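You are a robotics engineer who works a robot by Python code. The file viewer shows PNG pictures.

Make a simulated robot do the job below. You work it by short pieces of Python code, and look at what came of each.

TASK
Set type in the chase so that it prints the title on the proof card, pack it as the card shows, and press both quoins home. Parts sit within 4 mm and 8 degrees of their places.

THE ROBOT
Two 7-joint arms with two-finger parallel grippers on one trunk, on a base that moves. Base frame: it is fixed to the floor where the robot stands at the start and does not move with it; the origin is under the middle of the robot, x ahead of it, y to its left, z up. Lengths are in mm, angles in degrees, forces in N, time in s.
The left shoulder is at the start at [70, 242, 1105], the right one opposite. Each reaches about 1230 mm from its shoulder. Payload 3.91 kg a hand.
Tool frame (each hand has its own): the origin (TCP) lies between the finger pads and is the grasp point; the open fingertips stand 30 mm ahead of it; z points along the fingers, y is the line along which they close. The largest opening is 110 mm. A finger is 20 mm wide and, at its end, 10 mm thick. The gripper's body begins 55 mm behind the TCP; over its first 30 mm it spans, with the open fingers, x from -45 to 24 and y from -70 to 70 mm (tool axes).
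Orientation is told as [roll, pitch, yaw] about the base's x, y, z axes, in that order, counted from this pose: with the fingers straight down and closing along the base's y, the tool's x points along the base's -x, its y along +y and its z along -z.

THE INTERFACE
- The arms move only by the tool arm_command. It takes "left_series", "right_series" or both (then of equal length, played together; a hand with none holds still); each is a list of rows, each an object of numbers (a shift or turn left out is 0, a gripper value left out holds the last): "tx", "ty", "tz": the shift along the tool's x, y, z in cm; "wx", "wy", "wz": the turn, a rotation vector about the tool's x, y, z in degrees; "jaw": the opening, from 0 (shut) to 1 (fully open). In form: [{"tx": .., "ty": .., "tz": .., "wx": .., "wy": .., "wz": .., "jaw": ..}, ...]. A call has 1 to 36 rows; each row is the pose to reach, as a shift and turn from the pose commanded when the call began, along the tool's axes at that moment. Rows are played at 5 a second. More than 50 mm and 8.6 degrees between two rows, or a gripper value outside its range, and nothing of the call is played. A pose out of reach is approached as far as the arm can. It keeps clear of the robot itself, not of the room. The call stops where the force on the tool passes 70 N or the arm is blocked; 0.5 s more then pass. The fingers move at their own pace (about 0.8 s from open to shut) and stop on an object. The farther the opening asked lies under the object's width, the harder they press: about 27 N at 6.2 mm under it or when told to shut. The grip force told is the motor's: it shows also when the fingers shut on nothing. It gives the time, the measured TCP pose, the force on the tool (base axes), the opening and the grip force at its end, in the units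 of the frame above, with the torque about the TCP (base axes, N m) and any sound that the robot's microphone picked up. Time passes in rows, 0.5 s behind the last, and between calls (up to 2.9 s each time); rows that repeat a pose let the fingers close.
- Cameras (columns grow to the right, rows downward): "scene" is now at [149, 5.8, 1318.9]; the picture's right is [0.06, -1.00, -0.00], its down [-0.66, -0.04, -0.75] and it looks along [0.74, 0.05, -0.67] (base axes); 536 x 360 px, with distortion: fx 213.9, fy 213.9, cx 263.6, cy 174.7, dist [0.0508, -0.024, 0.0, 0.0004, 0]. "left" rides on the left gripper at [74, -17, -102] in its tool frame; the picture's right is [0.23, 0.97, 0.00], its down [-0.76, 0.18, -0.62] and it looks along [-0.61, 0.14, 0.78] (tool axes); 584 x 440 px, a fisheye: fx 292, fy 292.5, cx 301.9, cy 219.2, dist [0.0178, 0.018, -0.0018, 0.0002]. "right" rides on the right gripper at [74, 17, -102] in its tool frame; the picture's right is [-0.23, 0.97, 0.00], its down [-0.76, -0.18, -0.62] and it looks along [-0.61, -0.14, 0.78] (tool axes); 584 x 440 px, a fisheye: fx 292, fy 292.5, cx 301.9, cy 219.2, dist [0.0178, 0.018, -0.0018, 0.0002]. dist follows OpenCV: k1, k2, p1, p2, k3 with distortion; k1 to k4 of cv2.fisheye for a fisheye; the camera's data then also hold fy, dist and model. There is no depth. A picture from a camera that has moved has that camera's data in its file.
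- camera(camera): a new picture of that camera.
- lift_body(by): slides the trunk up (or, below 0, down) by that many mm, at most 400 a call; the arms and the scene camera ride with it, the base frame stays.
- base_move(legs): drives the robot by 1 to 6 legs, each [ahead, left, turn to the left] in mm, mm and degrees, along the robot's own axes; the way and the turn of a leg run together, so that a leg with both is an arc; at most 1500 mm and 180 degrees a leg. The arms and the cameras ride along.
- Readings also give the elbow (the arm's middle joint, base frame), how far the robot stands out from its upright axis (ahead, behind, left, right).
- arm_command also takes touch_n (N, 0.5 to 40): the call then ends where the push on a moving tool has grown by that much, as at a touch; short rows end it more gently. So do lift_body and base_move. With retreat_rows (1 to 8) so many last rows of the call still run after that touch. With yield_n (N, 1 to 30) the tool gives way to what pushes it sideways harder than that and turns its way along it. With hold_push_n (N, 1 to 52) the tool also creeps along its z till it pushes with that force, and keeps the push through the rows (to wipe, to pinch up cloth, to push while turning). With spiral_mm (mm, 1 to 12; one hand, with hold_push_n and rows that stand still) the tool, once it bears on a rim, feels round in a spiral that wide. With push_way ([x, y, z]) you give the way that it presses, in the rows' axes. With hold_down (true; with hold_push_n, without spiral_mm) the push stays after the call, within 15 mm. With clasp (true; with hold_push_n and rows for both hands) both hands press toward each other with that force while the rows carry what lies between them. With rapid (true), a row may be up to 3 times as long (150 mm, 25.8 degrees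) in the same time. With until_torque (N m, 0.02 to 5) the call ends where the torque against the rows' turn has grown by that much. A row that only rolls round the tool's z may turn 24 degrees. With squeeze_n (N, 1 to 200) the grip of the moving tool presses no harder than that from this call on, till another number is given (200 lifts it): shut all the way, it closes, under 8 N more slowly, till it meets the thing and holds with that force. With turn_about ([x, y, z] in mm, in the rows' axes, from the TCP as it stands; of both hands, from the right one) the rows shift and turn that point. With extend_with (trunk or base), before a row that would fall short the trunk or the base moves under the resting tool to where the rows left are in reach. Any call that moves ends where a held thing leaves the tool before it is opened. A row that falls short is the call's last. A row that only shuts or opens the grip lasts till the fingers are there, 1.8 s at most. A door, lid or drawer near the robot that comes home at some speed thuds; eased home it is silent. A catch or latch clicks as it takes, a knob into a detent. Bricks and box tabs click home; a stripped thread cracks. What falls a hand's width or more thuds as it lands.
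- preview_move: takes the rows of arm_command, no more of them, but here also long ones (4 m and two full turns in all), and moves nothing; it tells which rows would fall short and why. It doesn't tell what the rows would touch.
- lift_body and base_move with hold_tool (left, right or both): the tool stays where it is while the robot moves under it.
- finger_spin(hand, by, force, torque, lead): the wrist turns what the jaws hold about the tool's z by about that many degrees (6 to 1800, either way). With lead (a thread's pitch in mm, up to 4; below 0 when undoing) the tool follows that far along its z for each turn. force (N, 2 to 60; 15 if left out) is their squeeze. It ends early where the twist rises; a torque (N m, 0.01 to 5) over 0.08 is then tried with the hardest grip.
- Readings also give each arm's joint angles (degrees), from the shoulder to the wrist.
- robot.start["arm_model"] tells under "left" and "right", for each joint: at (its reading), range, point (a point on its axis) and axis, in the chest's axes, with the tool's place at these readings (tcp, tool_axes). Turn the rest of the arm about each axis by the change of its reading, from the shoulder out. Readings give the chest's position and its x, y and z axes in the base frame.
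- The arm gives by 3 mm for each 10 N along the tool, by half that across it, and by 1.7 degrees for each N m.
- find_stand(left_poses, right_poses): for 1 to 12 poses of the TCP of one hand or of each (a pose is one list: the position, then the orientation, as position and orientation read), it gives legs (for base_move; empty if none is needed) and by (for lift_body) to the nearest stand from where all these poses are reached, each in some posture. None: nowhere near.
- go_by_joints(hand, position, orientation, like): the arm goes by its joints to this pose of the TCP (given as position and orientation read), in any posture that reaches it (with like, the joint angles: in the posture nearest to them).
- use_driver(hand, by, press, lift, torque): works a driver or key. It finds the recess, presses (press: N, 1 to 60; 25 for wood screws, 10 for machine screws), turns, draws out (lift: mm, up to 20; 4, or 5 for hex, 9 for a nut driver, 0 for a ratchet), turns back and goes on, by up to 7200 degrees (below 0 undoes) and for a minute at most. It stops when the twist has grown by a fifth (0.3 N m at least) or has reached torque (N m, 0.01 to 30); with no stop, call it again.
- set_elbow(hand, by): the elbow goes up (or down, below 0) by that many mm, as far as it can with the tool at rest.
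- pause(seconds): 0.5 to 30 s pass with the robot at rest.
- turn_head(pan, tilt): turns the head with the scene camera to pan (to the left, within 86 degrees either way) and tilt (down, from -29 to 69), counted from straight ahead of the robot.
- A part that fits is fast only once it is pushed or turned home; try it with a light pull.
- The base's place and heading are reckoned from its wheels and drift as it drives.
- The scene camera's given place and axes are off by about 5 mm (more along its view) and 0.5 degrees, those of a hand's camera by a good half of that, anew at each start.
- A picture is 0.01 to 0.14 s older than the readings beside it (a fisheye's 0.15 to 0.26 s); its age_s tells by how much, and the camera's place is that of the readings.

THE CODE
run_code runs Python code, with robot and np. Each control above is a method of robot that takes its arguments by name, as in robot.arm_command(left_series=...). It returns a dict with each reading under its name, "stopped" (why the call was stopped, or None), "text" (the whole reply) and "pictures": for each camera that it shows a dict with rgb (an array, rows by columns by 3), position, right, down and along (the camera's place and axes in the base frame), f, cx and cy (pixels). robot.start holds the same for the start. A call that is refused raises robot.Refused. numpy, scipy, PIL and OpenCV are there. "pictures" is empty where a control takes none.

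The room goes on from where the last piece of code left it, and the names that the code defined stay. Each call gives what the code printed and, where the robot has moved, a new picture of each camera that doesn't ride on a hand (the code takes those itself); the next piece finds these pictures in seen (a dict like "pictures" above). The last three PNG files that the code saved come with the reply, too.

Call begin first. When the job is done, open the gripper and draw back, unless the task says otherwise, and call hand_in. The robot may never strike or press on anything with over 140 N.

Request:
begin()

```text
The code runs in /workdir/runs/start0.
t: 0.0
left_position: [766.9, 309.0, 1065.5]
left_orientation: [0.0, 0.1, 0.0]
left_force: [0.1, 1.1, -0.6]
left_moment: [-0.03, -0.03, 0.01]
left_grip_width: 110.1
left_finger_force: 0.0
left_joint angles: [78.3, 49.4, -56.4, 103.0, 87.3, -115.4, 50.6]
left_elbow: [438.9, 636.3, 1046.8]
right_position: [605.3, -211.8, 1055.1]
right_orientation: [0.1, 0.0, -0.1]
right_force: [0.0, -0.4, 0.0]
right_moment: [0.04, 0.03, -0.02]
right_grip_width: 110.0
right_finger_force: 0.1
right_joint angles: [76.2, 49.8, -54.9, 125.3, -83.5, 114.9, -105.8]
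right_elbow: [434.0, -636.3, 1037.4]
trunk travel left (down, up): [-550.0, 390.0]
robot x, y, heading: [-5.0, 1.3, -0.1]
stands out: [834.0, 270.0, 732.0, 729.0]
chest position: [10.0, 0.5, 1104.0]
chest axes: [[1.0, 0.0, -0.0094], [0.0, 1.0, -0.0003], [0.0094, 0.0003, 1.0]]
head pan, tilt: [3.6, 41.2]
at 0 s; pictures: scene
```

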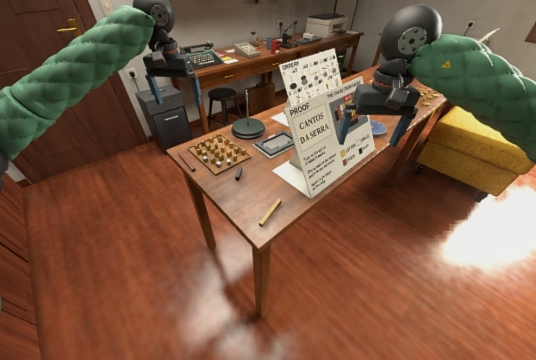

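```python
import numpy as np, cv2
from PIL import Image
print(robot.start.keys())
print(robot.start['arm_model'])
def save(p,name,scale=1):
    im=Image.fromarray(p['rgb'])
    if scale!=1: im=im.resize((int(im.width*scale),int(im.height*scale)),Image.LANCZOS)
    im.save(name)
P={}
for c in ['scene','left','right']:
    r=robot.camera(camera=c)
    p=r['pictures'][c]; P[c]=p
    print({k:v for k,v in p.items() if k!='rgb'})
    save(p,c+'.png',2.5 if c=='scene' else 2)
```

```text
dict_keys(['stopped', 'text', 't', 'left_position', 'left_orientation', 'left_force', 'left_moment', 'left_grip_width', 'left_finger_force', 'left_joint angles', 'left_elbow', 'right_position', 'right_orientation', 'right_force', 'right_moment', 'right_grip_width', 'right_finger_force', 'right_joint angles', 'right_elbow', 'trunk travel left (down, up)', 'robot x, y, heading', 'stands out', 'chest position', 'chest axes', 'head pan, tilt', 'pictures', 'arm_model'])
{'left': {'at': [78.26, 49.45, -56.38, 102.95, 87.28, -115.35, 50.56], 'range': [[-66.0, 170.0], [-23.0, 147.0], [-147.0, 147.0], [2.0, 144.0], [-164.0, 164.0], [-115.0, 115.0], [-172.0, 172.0]], 'point': [[59.6, 155.5, 1.4], [59.6, 242.2, 1.4], [163.1, 365.4, -19.1], [431.6, 633.0, -51.2], [551.2, 544.5, 17.6], [743.6, 307.5, 166.2], [744.5, 307.5, 111.2]], 'axis': [[0.0, -1.0, -0.0003], [0.1943, -0.0003, 0.9809], [-0.6378, -0.7598, 0.1261], [0.2509, -0.3597, -0.8987], [-0.5667, 0.6981, -0.4377], [-0.772, -0.6355, -0.014], [-0.0176, -0.0007, 0.9998]], 'slides': [False, False, False, False, False, False, False], 'tcp': [746.9, 307.6, -23.8], 'tool_axes': [[-0.9998, -0.0003, -0.0176], [-0.0003, 1.0, 0.0007], [0.0176, 0.0007, -0.9998]]}, 'right': {'at': [76.16, 49.76, -54.91, 125.32, -83.53, 114.91, -105.84], 'range': [[-66.0, 170.0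], [-23.0, 147.0], [-147.0, 147.0], [2.0, 144.0], [-164.0, 164.0], [-115.0, 115.0], [-172.0, 172.0]], 'point': [[59.6, -156.2, 1.3], [59.6, -242.8, 1.2], [161.6, -366.7, -22.9], [427.1, -636.0, -63.9], [500.4, -508.4, 8.5], [582.0, -212.2, 152.9], [583.0, -212.3, 97.9]], 'axis': [[0.0, -1.0, -0.0003], [-0.2302, 0.0003, -0.9731], [0.6287, -0.7633, -0.1489], [-0.2387, -0.3716, 0.8972], [0.2405, 0.8725, 0.4254], [-0.9617, 0.2734, -0.0171], [0.0177, -0.0002, -0.9998]], 'slides': [False, False, False, False, False, False, False], 'tcp': [585.4, -212.3, -37.1], 'tool_axes': [[-0.9998, 0.0005, -0.0177], [0.0005, 1.0, -0.0002], [0.0177, -0.0002, -0.9998]]}}
{'position': array([ 149. ,    5.8, 1318.9]), 'right': array([ 6.26e-02, -9.98e-01, -3.00e-04]), 'down': array([-0.6647, -0.0415, -0.746 ]), 'along': array([ 0.7445,  0.0469, -0.666 ]), 'f': 213.9, 'cx': 263.6, 'cy': 174.7, 'fy': 213.9, 'dist': array([ 0.0508, -0.024 ,  0.    ,  0.0004,  0.    ]), 'model': 'radial', 'age_s': 0.123}
{'position': array([ 692.1,  289.9, 1168.2]), 'right': array([-2.280e-01,  9.737e-01,  2.000e-04]), 'down': array([0.7624, 0.1785, 0.6221]), 'along': array([ 0.6056,  0.142 , -0.783 ]), 'f': 292.0, 'cx': 301.9, 'cy': 219.2, 'fy': 292.5, 'dist': array([ 0.0178,  0.018 , -0.0018,  0.0002]), 'model': 'fisheye', 'age_s': 0.2}
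{'position': array([ 532. , -196. , 1156.7]), 'right': array([ 2.288e-01,  9.735e-01, -6.000e-04]), 'down': array([ 0.7627, -0.1787,  0.6216]), 'along': array([ 0.605 , -0.1427, -0.7833]), 'f': 292.0, 'cx': 301.9, 'cy': 219.2, 'fy': 292.5, 'dist': array([ 0.0178,  0.018 , -0.0018,  0.0002]), 'model': 'fisheye', 'age_s': 0.26}
at 0 s; pictures: scene.png, left.png, right.png
```

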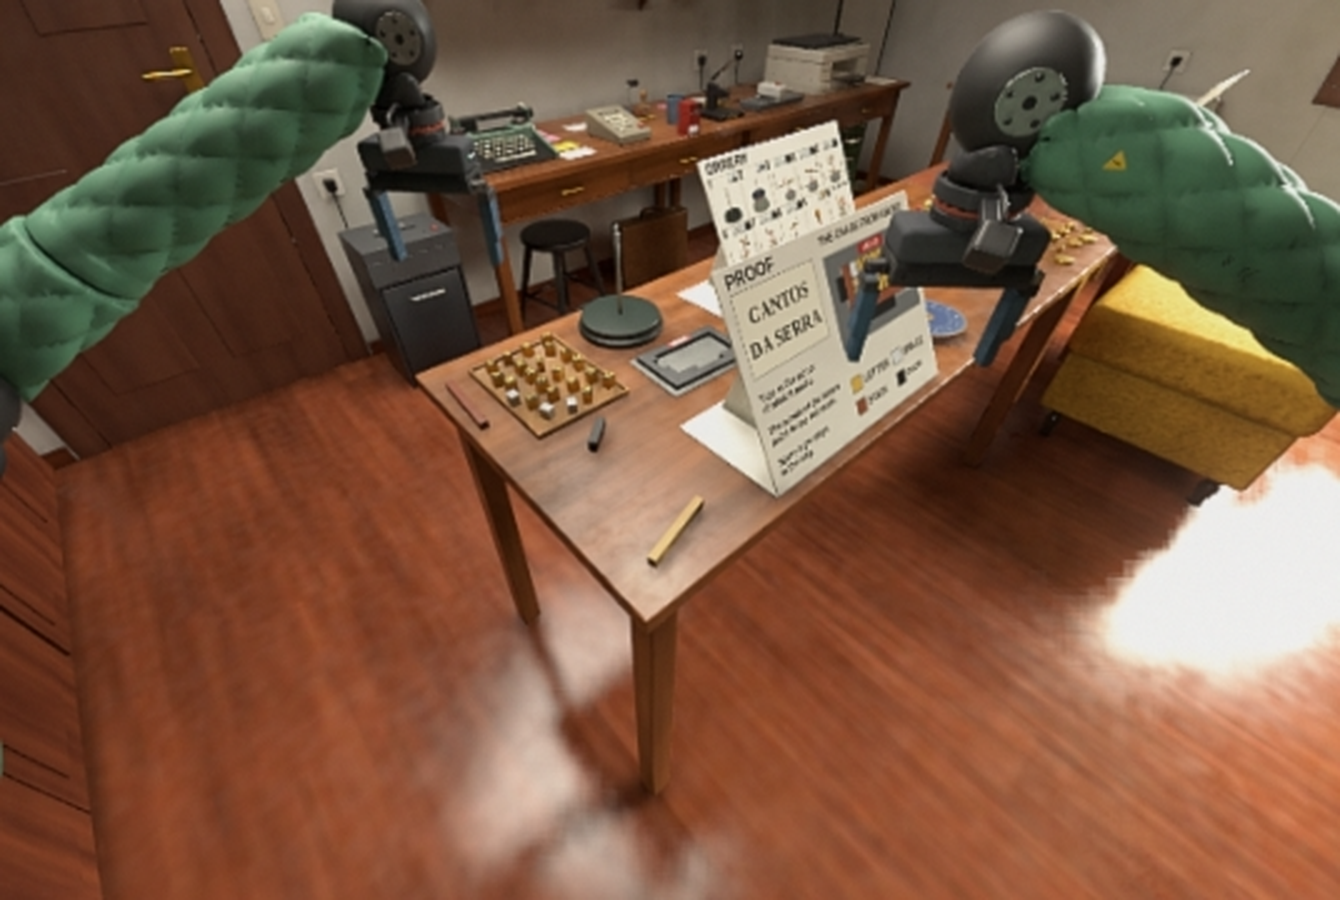

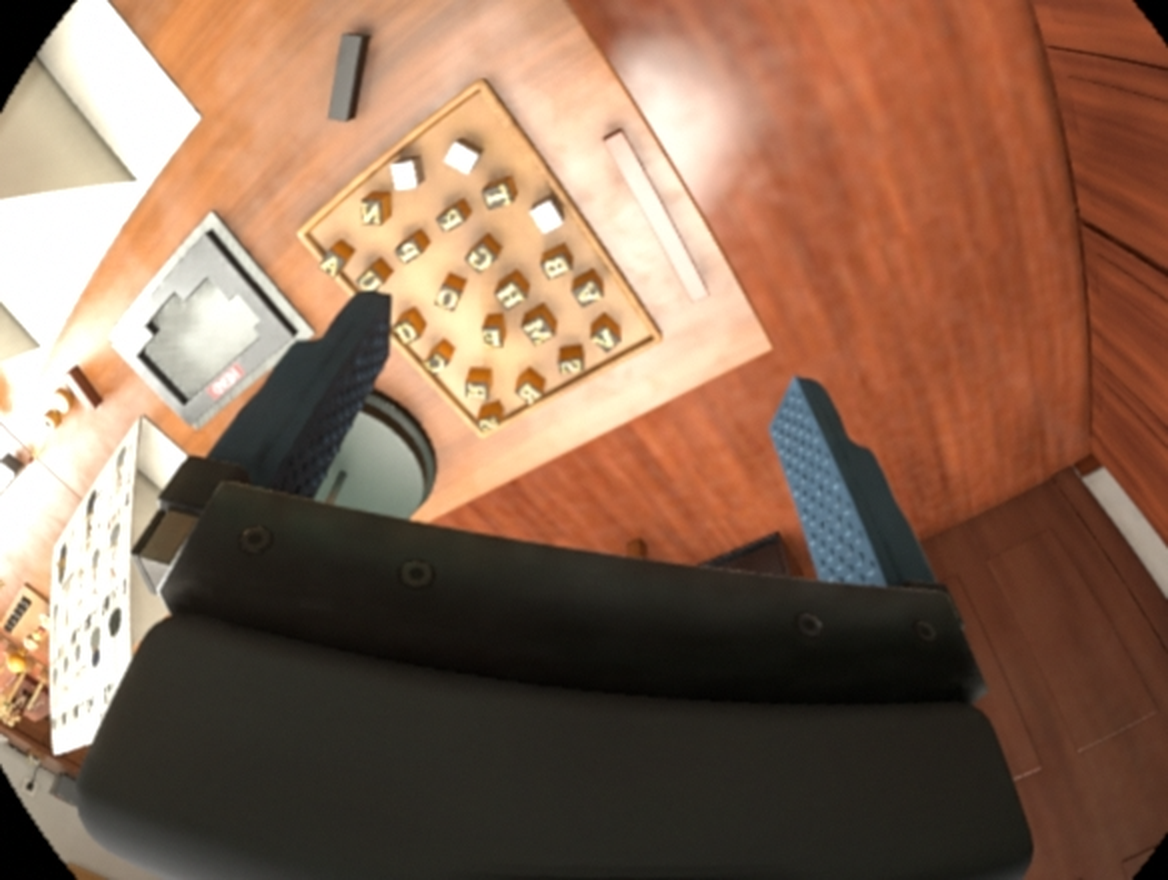

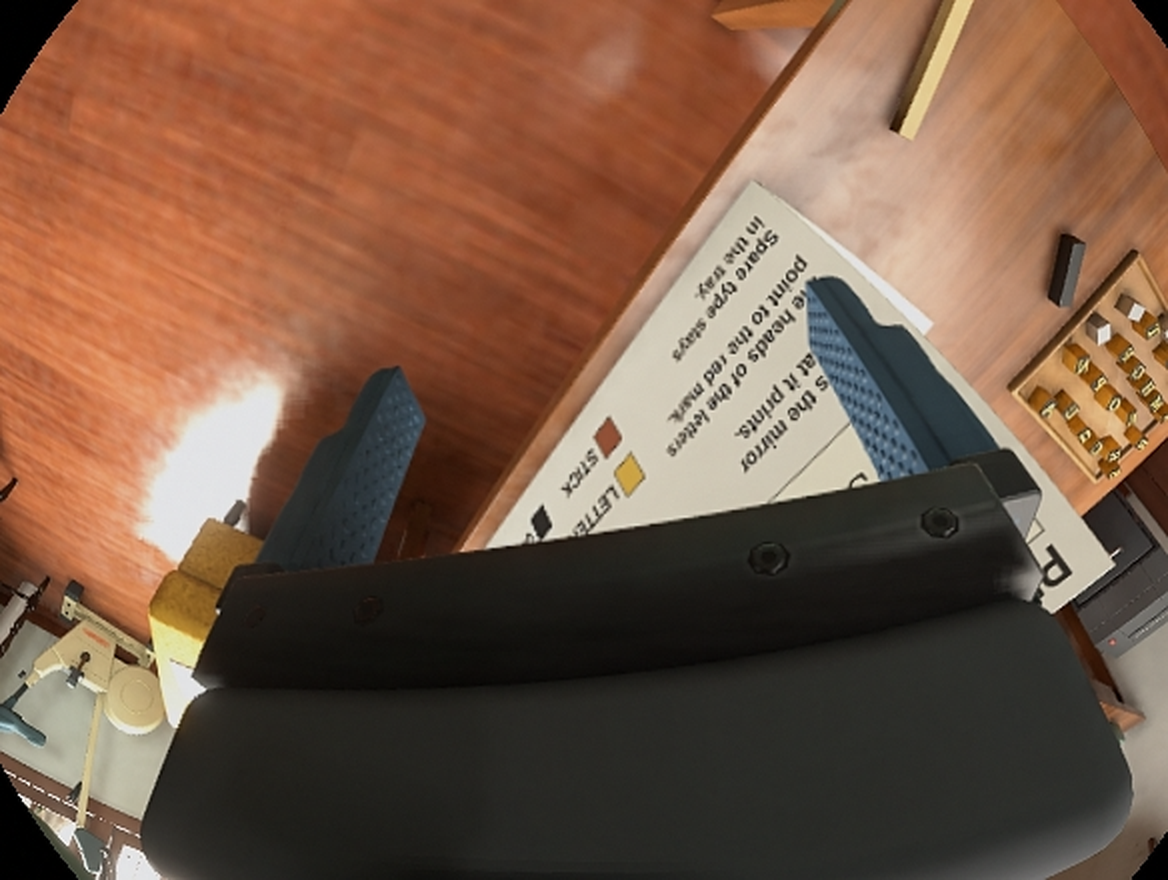

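```python
from scipy.spatial.transform import Rotation as Rot
def Kof(p): return np.array([[p['f'],0,p['cx']],[0,p['fy'],p['cy']],[0,0,1.]])
def Rc(p):
    M=np.array([p['right'],p['down'],p['along']],float).T
    u,s,vt=np.linalg.svd(M); return u@vt
def rays(p,uv):
    uv=np.array(uv,float).reshape(-1,1,2)
    if p['model']=='fisheye':
        n=cv2.fisheye.undistortPoints(uv,Kof(p),np.array(p['dist'],float)).reshape(-1,2)
    else:
        n=cv2.undistortPoints(uv,Kof(p),np.array(p['dist'],float)).reshape(-1,2)
    d=np.c_[n,np.ones(len(n))]@Rc(p).T
    return d/np.linalg.norm(d,axis=1)[:,None]
def onz(p,uv,z):
    d=rays(p,uv); o=np.array(p['position'],float)
    return (o+d*((z-o[2])/d[:,2])[:,None]).squeeze()
def proj(p,X):
    X=np.array(X,float).reshape(-1,3)
    c=(X-np.array(p['position'],float))@Rc(p)
    k=p['dist']
    if p['model']=='fisheye':
        r=np.hypot(c[:,0],c[:,1]); th=np.arctan2(r,c[:,2])
        td=th*(1+k[0]*th**2+k[1]*th**4+k[2]*th**6+k[3]*th**8)
        s=td/np.maximum(r,1e-9)
        x=c[:,0]*s;y=c[:,1]*s
    else:
        a=c[:,0]/c[:,2];b=c[:,1]/c[:,2];r2=a*a+b*b
        f=1+k[0]*r2+k[1]*r2**2+k[4]*r2**3
        x=a*f+2*k[2]*a*b+k[3]*(r2+2*a*a);y=b*f+k[2]*(r2+2*b*b)+2*k[3]*a*b
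    return np.c_[x*p['f']+p['cx'],y*p['fy']+p['cy']]
def tri(obs):
    A=np.zeros((3,3));b=np.zeros(3);L=[]
    for p,uv in obs:
        d=rays(p,uv)[0];o=np.array(p['position'],float)
        M=np.eye(3)-np.outer(d,d);A+=M;b+=M@o;L.append((M,o))
    X=np.linalg.solve(A,b)
    return X,[round(float(np.linalg.norm(M@(X-o))),1) for M,o in L]
np.set_printoptions(precision=1,suppress=True)
S=lambda u,v,s:((u+.5)/s-.5,(v+.5)/s-.5)
print(tri([(P['scene'],S(417,377,2.5)),(P['left'],S(771,349,2))]))
print(tri([(P['scene'],S(540,437,2.5)),(P['left'],S(484,80,2)),(P['right'],S(1136,251,2))]))
print(tri([(P['scene'],S(628,389,2.5)),(P['left'],S(299,234,2)),(P['right'],S(1009,387,2))]))
print(tri([(P['scene'],S(778,495,2.5)),(P['right'],S(755,181,2))]))
print(tri([(P['scene'],S(712,273,2.5)),(P['right'],S(1114,566,2))]))
```

```text
(array([872.9, 463.8, 785.9]), [0.1, 0.1])
(array([729. , 221.5, 786.2]), [3.7, 1.5, 4.4])
(array([850.9, 101.7, 787.8]), [5.5, 2.0, 7.3])
(array([ 635.7, -121.2,  789.2]), [1.3, 1.3])
(array([ 739.5,  -17.6, 1045.2]), [2.5, 2.5])
at 0 s; pictures: none, as the robot has not moved
```

```python
def ortho(p,z,x0,x1,y0,y1,res=1.0):
    # image: up=+x, left=+y
    xs=np.arange(x1,x0,-res);ys=np.arange(y1,y0,-res)
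    X,Y=np.meshgrid(xs,ys,indexing='ij')
    W=np.c_[X.ravel(),Y.ravel(),np.full(X.size,z)]
    uv=proj(p,W).reshape(X.shape+(2,)).astype(np.float32)
    c=((W-np.array(p['position']))@Rc(p)); ok=(c[:,2]/np.linalg.norm(c,axis=1)>(0.45 if p['model']!='fisheye' else 0.1)).reshape(X.shape)
    im=cv2.remap(p['rgb'],uv[...,0],uv[...,1],cv2.INTER_CUBIC)
    im[~ok]=0
    return im
def grid(im,x0,x1,y0,y1,res,step):
    im=im.copy()
    for x in np.arange(np.ceil(x0/step)*step,x1,step):
        r=int(round((x1-x)/res)); cv2.line(im,(0,r),(im.shape[1],r),(0,255,255),1); cv2.putText(im,'%d'%x,(2,r-2),0,0.4,(0,0,255),1)
    for y in np.arange(np.ceil(y0/step)*step,y1,step):
        c=int(round((y1-y)/res)); cv2.line(im,(c,0),(c,im.shape[0]),(0,255,255),1); cv2.putText(im,'%d'%y,(c+2,12),0,0.4,(0,0,255),1)
    return im
a=(200,1900,-1400,800)
Image.fromarray(grid(ortho(P['scene'],783,*a,2),*a,2,200)).save('o1.png')
print(onz(P['scene'],[S(645,620,2.5),S(417,377,2.5),S(1116,247,2.5)],783))
```

```text
[[  450.5    40.9   783. ]
 [  876.9   466.4   783. ]
 [ 1500.9 -1005.2   783. ]]
at 0 s; pictures: o1.png
```

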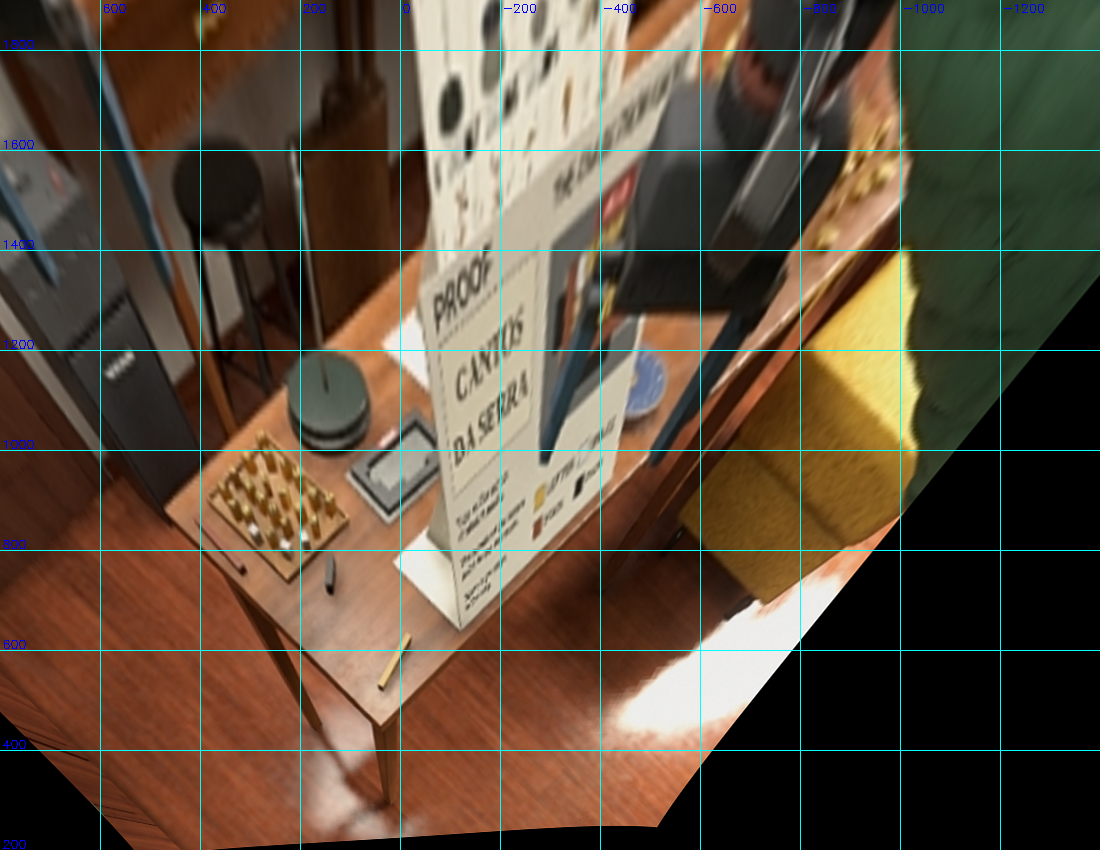

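```python
R0=np.diag([-1.,1,-1])
def ori2R(o): return Rot.from_euler('xyz',o,degrees=True).as_matrix()@R0
def R2ori(R): return Rot.from_matrix(R@R0).as_euler('xyz',degrees=True)
last={'r':robot.start}
def upd(r):
    if 'left_position' in r: last['r']=r
    return r
def pose(h):
    r=last['r']; return np.array(r[h+'_position'],float),ori2R(r[h+'_orientation'])
def row(p0,Ra,p,R,jaw=None):
    t=Ra.T@(np.array(p,float)-p0)/10; w=Rot.from_matrix(Ra.T@R).as_rotvec(degrees=True)
    d=dict(tx=float(t[0]),ty=float(t[1]),tz=float(t[2]),wx=float(w[0]),wy=float(w[1]),wz=float(w[2]))
    if jaw is not None: d['jaw']=float(jaw)
    return d
def interp(p0,Ra,p,R,step=30,astep=7):
    p=np.array(p,float); w=Rot.from_matrix(Ra.T@R).as_rotvec()
    n=max(1,int(np.ceil(np.linalg.norm(p-p0)/step)),int(np.ceil(np.degrees(np.linalg.norm(w))/astep)))
    return [(p0+(p-p0)*k/n,Ra@Rot.from_rotvec(w*k/n).as_matrix()) for k in range(1,n+1)]
def brief(r,h):
    print(h,'t',r['t'],'pos',r[h+'_position'],'ori',r[h+'_orientation'],'F',r[h+'_force'],'w',r[h+'_grip_width'],'ff',r[h+'_finger_force'],'stop',r['stopped'])
def prev(h,p,R):
    p0,Ra=pose(h); rows=[row(p0,Ra,a,b) for a,b in interp(p0,Ra,p,R,45,8)]
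    return robot.preview_move(**{h+'_series':rows[:36]})['text']
def goto(h,p,R=None,jaw=None,step=30,astep=7,quiet=False,**kw):
    p0,Ra=pose(h)
    if R is None: R=Ra
    pts=interp(p0,Ra,p,R,step,astep)
    while pts:
        p0,Ra=pose(h); part,pts=pts[:36],pts[36:]
        r=upd(robot.arm_command(**{h+'_series':[row(p0,Ra,a,b,jaw) for a,b in part]},**kw))
        if r['stopped']: break
    if not quiet: brief(r,h)
    return r
def cam(c):
    r=robot.camera(camera=c); upd(r); return r['pictures'][c]
CAM={'left':np.array([74,-17,-102.]),'right':np.array([74,17,-102.])}
Rv=ori2R([0,-35,45+8])
cpos=np.array([827,-209,915])+300*np.array([-.617,-.617,.49])
pv=cpos-Rv@CAM['right']; print(pv,Rv)
print(prev('right',pv,Rv))
```

```text
[ 727.2 -309.2 1020.9] [[-0.5 -0.8  0.3]
 [-0.7  0.6  0.5]
 [-0.6  0.  -0.8]]
right hand would fall short: row 7, 8 (row 7: joint 7 at its end (1 is at the shoulder); short by 5.0 mm and 2.0 degrees; another posture of the arm reaches the last pose; with extend_with the robot looks for a place from which the rows are in reach)
at 0 s; pictures: scene
```

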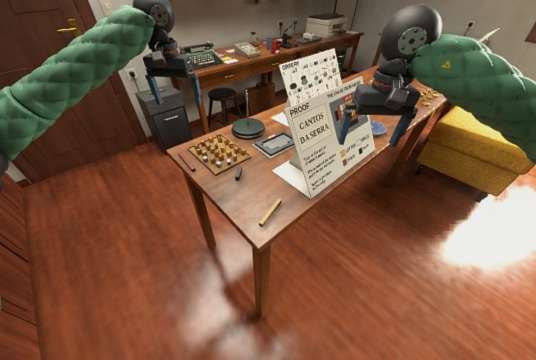

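```python
Rv=ori2R([0,-35,38])
cpos=np.array([827,-209,915])+300*np.array([-.66,-.55,.51])
pv=cpos-Rv@CAM['right']; print(pv)
t=prev('right',pv,Rv);print(t)
if 'short' not in t:
    goto('right',pv,Rv)
    p=cam('right');P['card1']=p
    Image.fromarray(p['rgb'][::-1,::-1]).resize((1168,880),Image.LANCZOS).save('a.png')
```

```text
[ 733.3 -314.1 1026.9]
every row is in reach
right t 2.7 pos [732.2, -315.9, 1029.4] ori [-0.1, -34.9, 37.9] F [0.2, 0.0, -0.2] w 110.0 ff 0.1 stop None
at 3 s; pictures: scene, a.png
```

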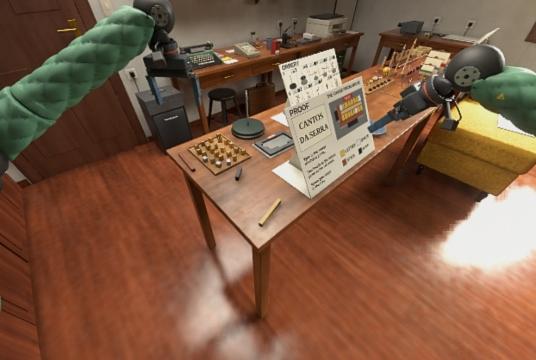

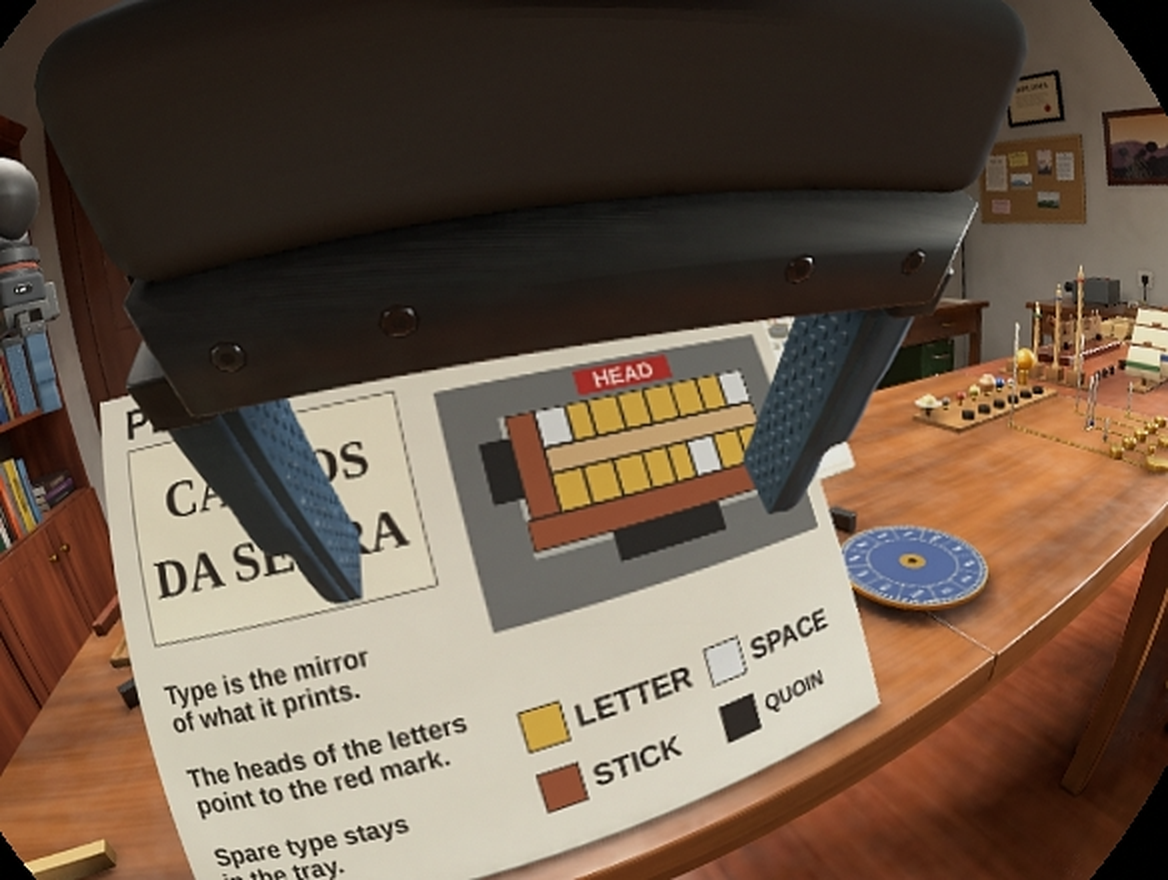

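```python
def plane_view(p,o,ex,ey,w,h,res):
    us=np.arange(0,w,res);vs=np.arange(0,h,res)
    U,V=np.meshgrid(us,vs)
    W=o+U.reshape(-1,1)*ex+V.reshape(-1,1)*ey
    uv=proj(p,W).reshape(U.shape+(2,)).astype(np.float32)
    return cv2.remap(p['rgb'],uv[...,0],uv[...,1],cv2.INTER_CUBIC)
cex=np.array([.7071,-.7071,0]); cup=np.array([103.8,103.6,256]);cup/=np.linalg.norm(cup)
cn=np.cross(cex,cup);print(cn*100)
co=np.array([739.5,-17.6,1045.2])-20*cex+20*cup
p0,Ra=pose('right')
goto('right',p0+60*cex+45*cup-25*cn)
p=cam('right');P['card2']=p
Image.fromarray(plane_view(p,co,cex,-cup,420,340,0.35)).save('a.png')
Image.fromarray(plane_view(P['card1'],co,cex,-cup,420,340,0.35)).save('b.png')
```

```text
[-61.4 -61.4  49.7]
right t 5.1 pos [807.0, -324.7, 1057.1] ori [0.2, -34.8, 37.7] F [-0.8, 0.0, -0.4] w 110.0 ff 0.1 stop None
at 5 s; pictures: scene, a.png, b.png
```

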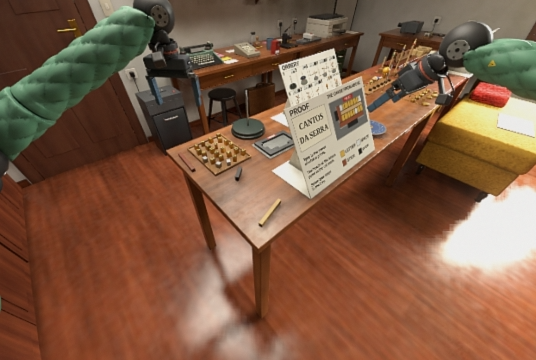

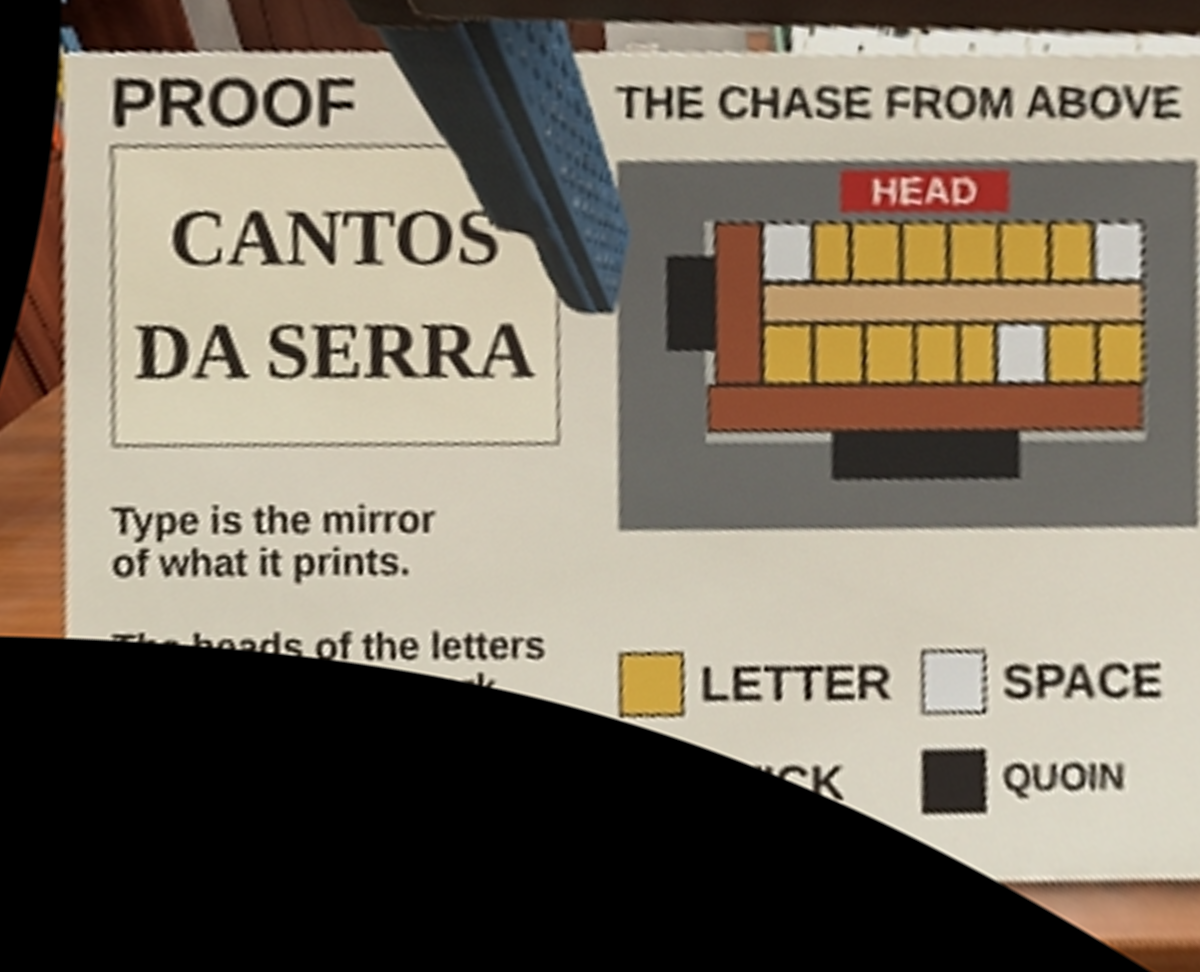

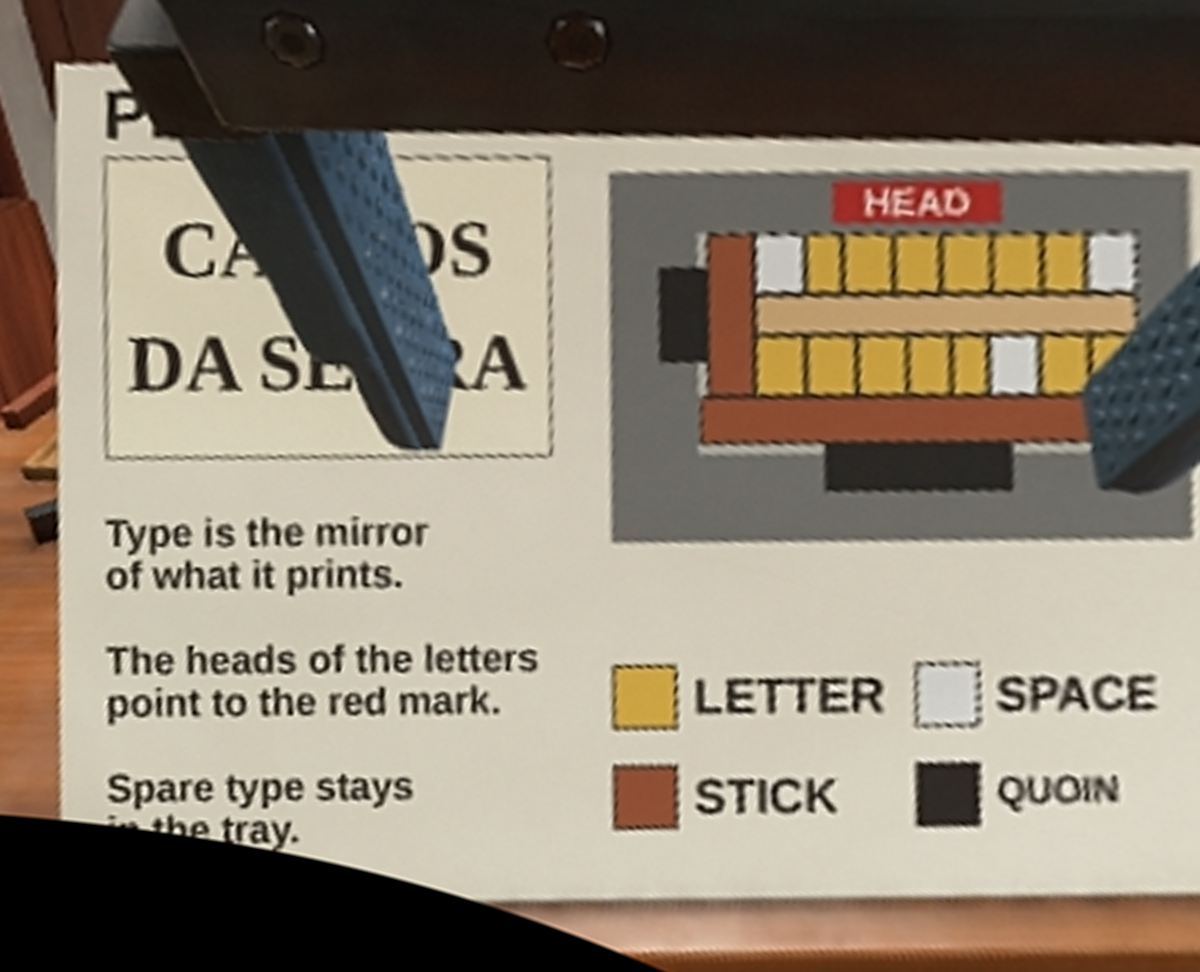

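```python
Image.fromarray(plane_view(P['card2'],co+210*cex-50*cup,cex,-cup,220,140,0.18)).save('diag.png')
goto('right',[560,-330,1100],ori2R([0,0,0]))
ims=[]
for pan,tilt in [(50,35),(85,35),(-60,35)]:
    r=upd(robot.turn_head(pan=pan,tilt=tilt)); p=cam('scene');P['look%d'%pan]=p; ims.append(p['rgb'])
Image.fromarray(np.hstack(ims)).save('a.png')
a=(-1200,1600,-1000,1800)
o=[ortho(P[k],0,*a,3) for k in ['look50','look85','look-60']]
im=o[0].copy()
for q in o[1:]:
    m=im.sum(2)==0; im[m]=q[m]
Image.fromarray(grid(im,*a,3,200)).save('b.png')
```

```text
right t 7.5 pos [559.0, -333.6, 1097.8] ori [0.0, -0.5, 0.4] F [-0.1, 0.1, 0.3] w 110.0 ff 0.1 stop None
at 13 s; pictures: scene, diag.png, a.png, b.png
```

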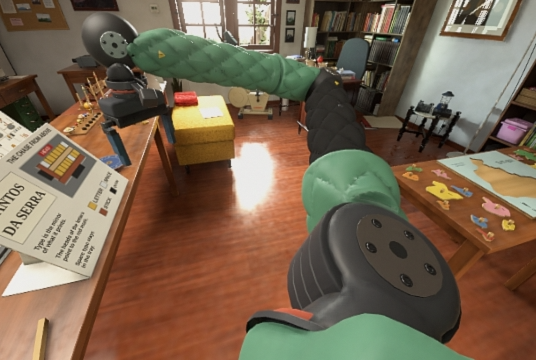

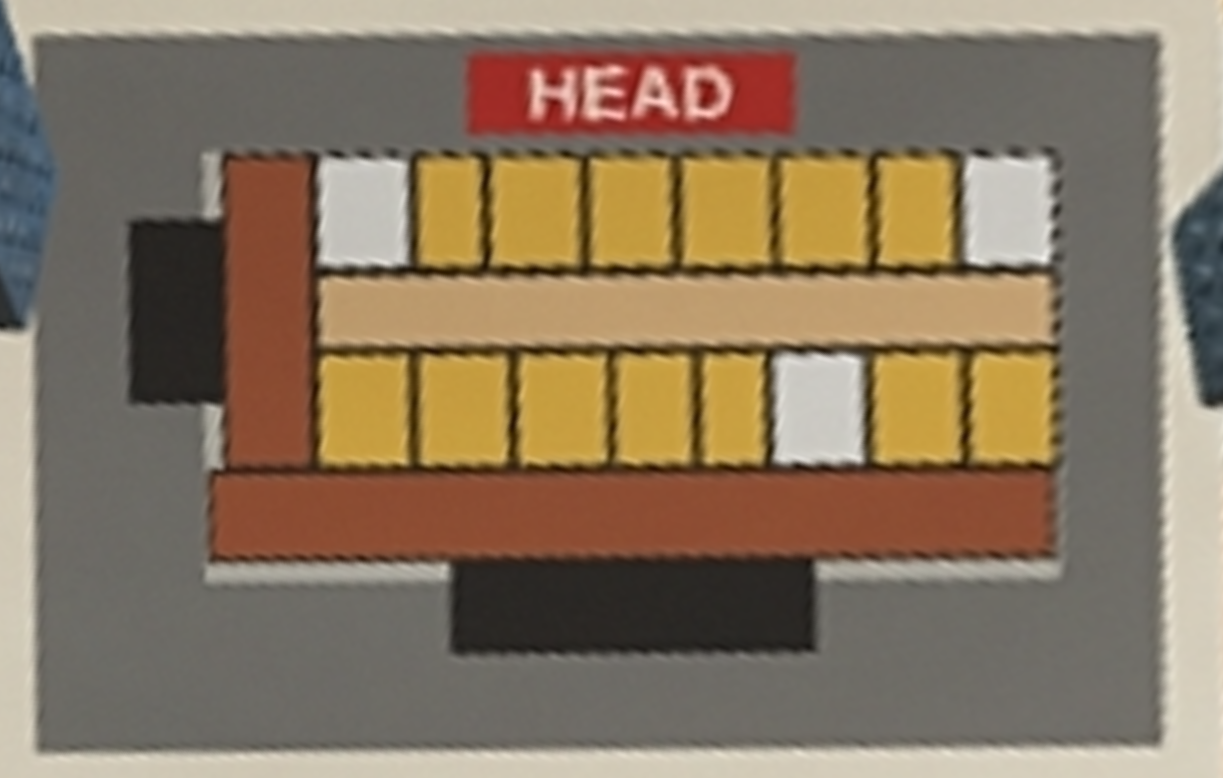

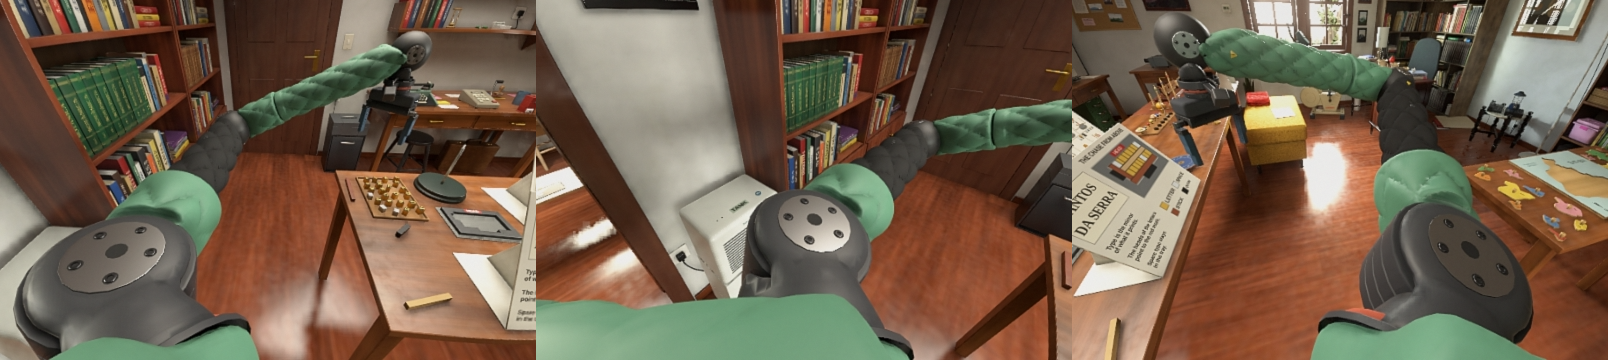

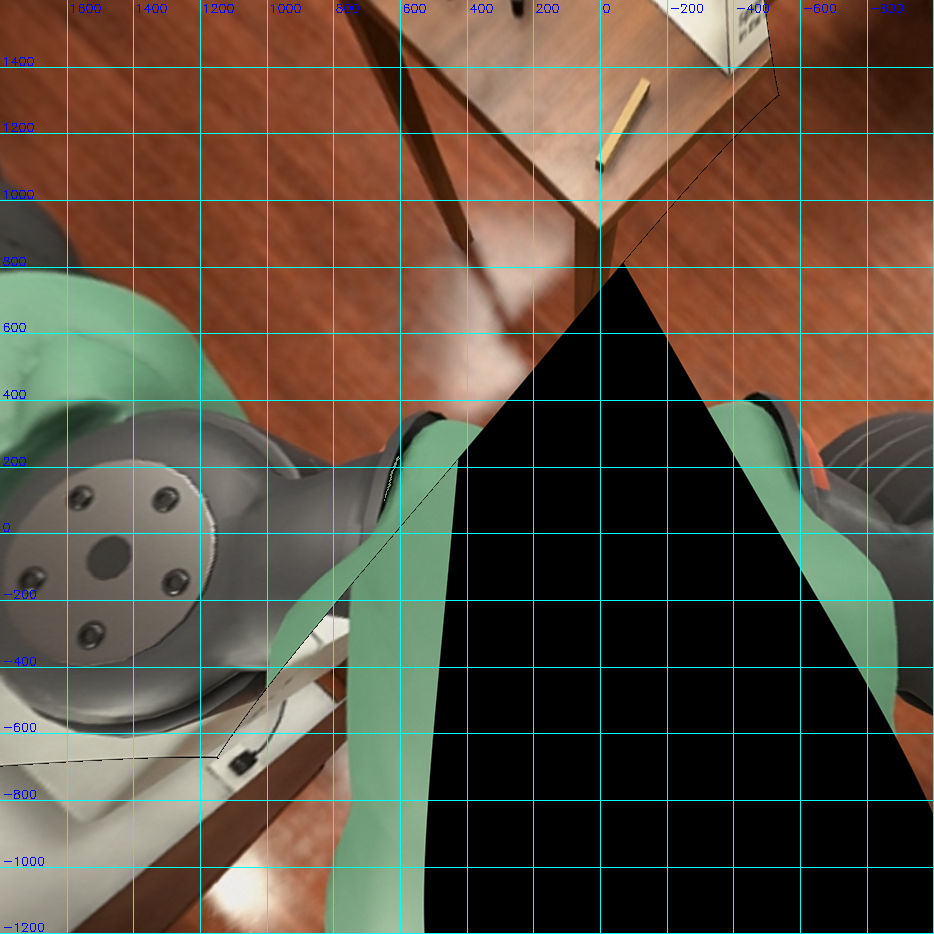

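```python
C0=np.array([450.,41.]);U=np.array([.70711,-.70711]);V=np.array([.70711,.70711])
def uv_(X):
    X=np.array(X,float).reshape(-1,3); d=X[:,:2]-C0
    return np.c_[d@U,d@V,X[:,2]].squeeze()
def xy_(u,v,z): return np.r_[C0+u*U+v*V,z]
print(uv_(onz(P['scene'],[S(62,475,2.5),S(102,895,2.5),S(415,385,2.5)],0)))
print(uv_([0,0,0]))
upd(robot.turn_head(pan=5,tilt=41))
pt=xy_(330,330,1130);Rt=ori2R([0,0,-45])
print(prev('left',pt,Rt))
print(tri([(P['scene'],S(617,226,2.5)),(P['left'],S(342,473,2))]))
```

```text
[[-840.6 2056.6    0. ]
 [-850.6  596.4    0. ]
 [ 247.8 1781.     0. ]]
[-289.2 -347.2    0. ]
every row is in reach
(array([936.1, 158.7, 983.3]), [55.1, 55.1])
at 15 s; pictures: scene
```

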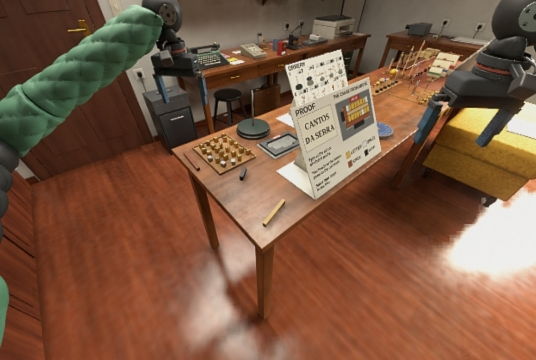

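```python
def orthoT(p,z,u0,u1,v0,v1,res=0.5,step=None):
    # table frame: right=+u, up=+v
    us=np.arange(u0,u1,res);vs=np.arange(v1,v0,-res)
    A,B=np.meshgrid(us,vs)
    W=np.c_[C0+A.reshape(-1,1)*U+B.reshape(-1,1)*V,np.full(A.size,z)]
    uv=proj(p,W).reshape(A.shape+(2,)).astype(np.float32)
    im=cv2.remap(p['rgb'],uv[...,0],uv[...,1],cv2.INTER_CUBIC)
    if step:
        for u in np.arange(np.ceil(u0/step)*step,u1,step):
            c=int(round((u-u0)/res)); cv2.line(im,(c,0),(c,8),(0,255,255),1); cv2.putText(im,'%d'%u,(c+2,20),0,0.4,(0,0,255),1)
            for v in np.arange(np.ceil(v0/step)*step,v1,step):
                r=int(round((v1-v)/res)); cv2.drawMarker(im,(c,r),(0,255,255),0,5,1)
        for v in np.arange(np.ceil(v0/step)*step,v1,step):
            r=int(round((v1-v)/res)); cv2.putText(im,'%d'%v,(2,r-2),0,0.4,(0,0,255),1)
    return im
def sv(im,n): Image.fromarray(im).save(n)
def raw(p,n,s=2): Image.fromarray(p['rgb'][::-1,::-1]).resize((int(584*s),int(440*s)),Image.LANCZOS).save(n)
goto('left',[766,309,1130])
goto('left',xy_(400,340,1130),Rt)
p=cam('left');P['s1']=p;raw(p,'a.png')
sv(orthoT(p,790,-20,1000,0,640,0.8,50),'b.png')
```

```text
left t 16.5 pos [762.6, 307.8, 1130.5] ori [0.1, 0.1, 0.0] F [0.1, 0.4, -0.2] w 110.1 ff 0.1 stop None
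left t 19.7 pos [974.4, 0.8, 1132.0] ori [0.1, 0.1, -44.8] F [0.2, 0.4, -0.8] w 110.1 ff 0.1 stop None
at 20 s; pictures: scene, a.png, b.png
```

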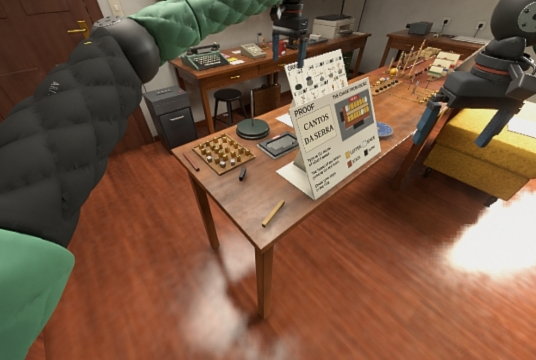

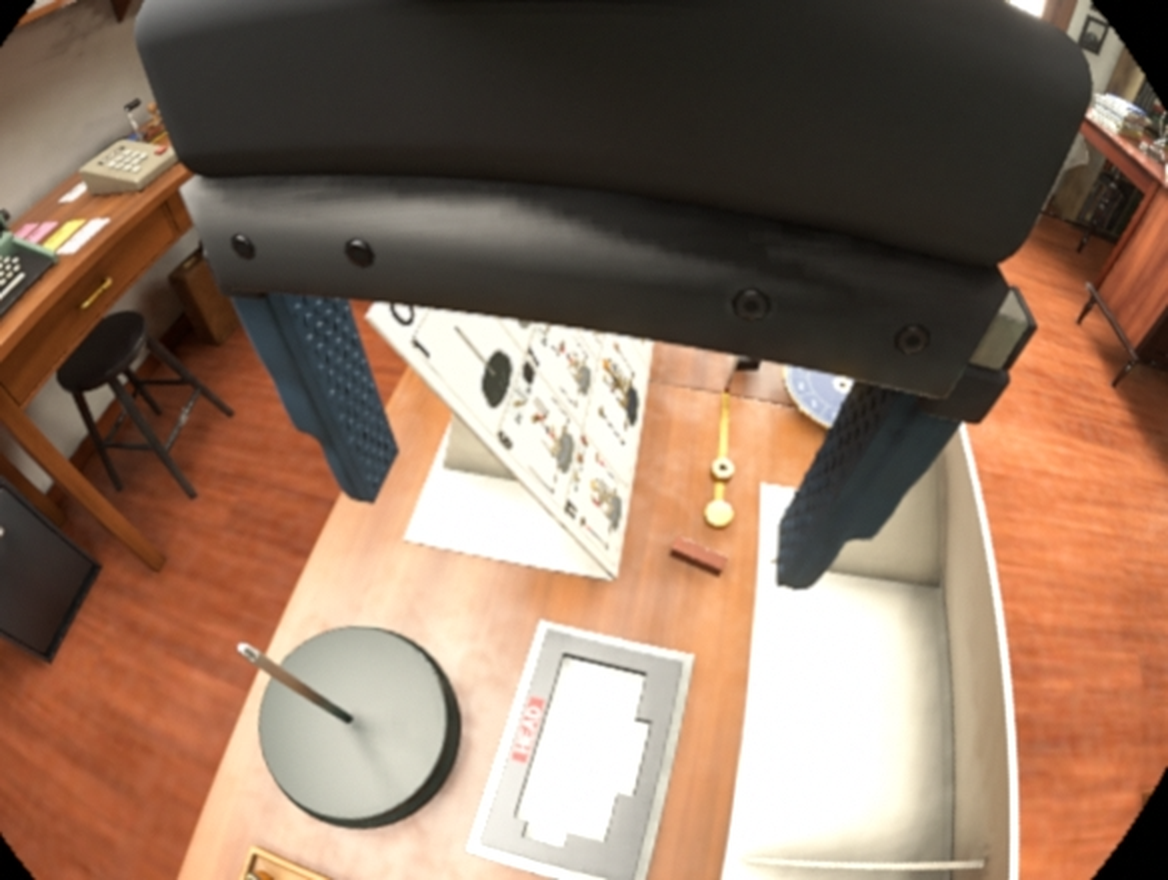

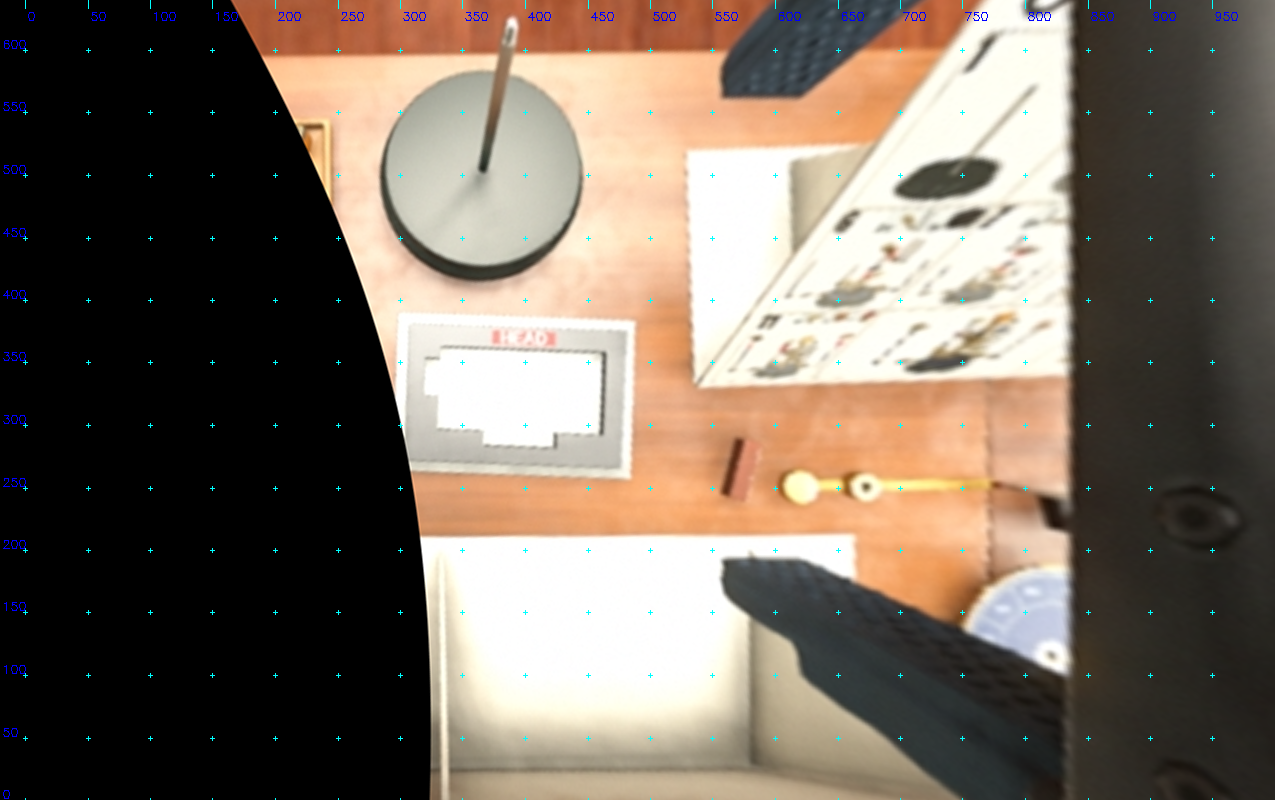

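```python
print('ottoman',onz(P['scene'],[S(1205,497,2.5),S(1050,430,2.5)],0), uv_(onz(P['scene'],[S(1205,497,2.5),S(1050,430,2.5)],0)))
for z in (0,400,600): print(z,onz(P['look-60'],[(385,170),(485,255),(455,275),(510,288)],z))
print('post',tri([(P['scene'],S(617,226,2.5)),(P['s1'],(583-243/2,439-650/2))]), )
goto('left',[620,260,1130],ori2R([0,0,0]))
r=upd(robot.lift_body(by=200));print(r['text'])
```

```text
ottoman [[ 1446.  -1667.1     0. ]
 [ 1754.4 -1333.8     0. ]] [[1912.1 -503.5    0. ]
 [1894.4  -49.8    0. ]]
0 [[  -71.9 -2454.4     0. ]
 [ -771.1 -1646.8    -0. ]
 [ -573.1 -1363.1     0. ]
 [ -859.3 -1429.4     0. ]]
400 [[  -18.  -1736.9   400. ]
 [ -505.9 -1173.3   400. ]
 [ -367.8  -975.3   400. ]
 [ -567.5 -1021.6   400. ]]
600 [[    8.9 -1378.2   600. ]
 [ -373.4  -936.6   600. ]
 [ -265.1  -781.5   600. ]
 [ -421.6  -817.7   600. ]]
post (array([1053. ,  134. ,  981.6]), [0.6, 0.6])
left t 23.3 pos [620.9, 259.9, 1128.3] ori [-0.2, -0.3, -0.3] F [0.5, 0.2, -0.5] w 110.1 ff 0.0 stop None
t: 26.3
left_position: [620.5, 259.8, 1327.2]
left_orientation: [-0.2, -0.2, -0.3]
left_force: [0.1, -0.8, -0.3]
left_moment: [-0.01, 0.0, -0.01]
left_grip_width: 110.1
left_finger_force: 0.1
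left_joint angles: [105.9, 58.2, -81.8, 120.1, 108.1, -103.7, 64.5]
left_elbow: [372.5, 685.0, 1384.3]
right_position: [558.6, -332.8, 1295.5]
right_orientation: [-0.1, -0.1, 0.2]
right_force: [0.1, 0.8, 0.7]
right_moment: [0.01, 0.01, 0.0]
right_grip_width: 110.0
right_finger_force: 0.1
right_joint angles: [105.7, 69.7, -82.7, 128.1, -72.2, 103.5, -119.5]
right_elbow: [282.0, -737.6, 1363.5]
trunk travel left (down, up): [-745.0, 195.0]
robot x, y, heading: [-5.0, 1.3, -0.1]
stands out: [681.0, 270.0, 766.0, 822.0]
chest position: [10.5, -1.7, 1295.4]
chest axes: [[1.0, 0.0, -0.0079], [0.0, 1.0, 0.0005], [0.0079, -0.0005, 1.0]]
head pan, tilt: [5.0, 40.9]
at 26 s; pictures: scene
```

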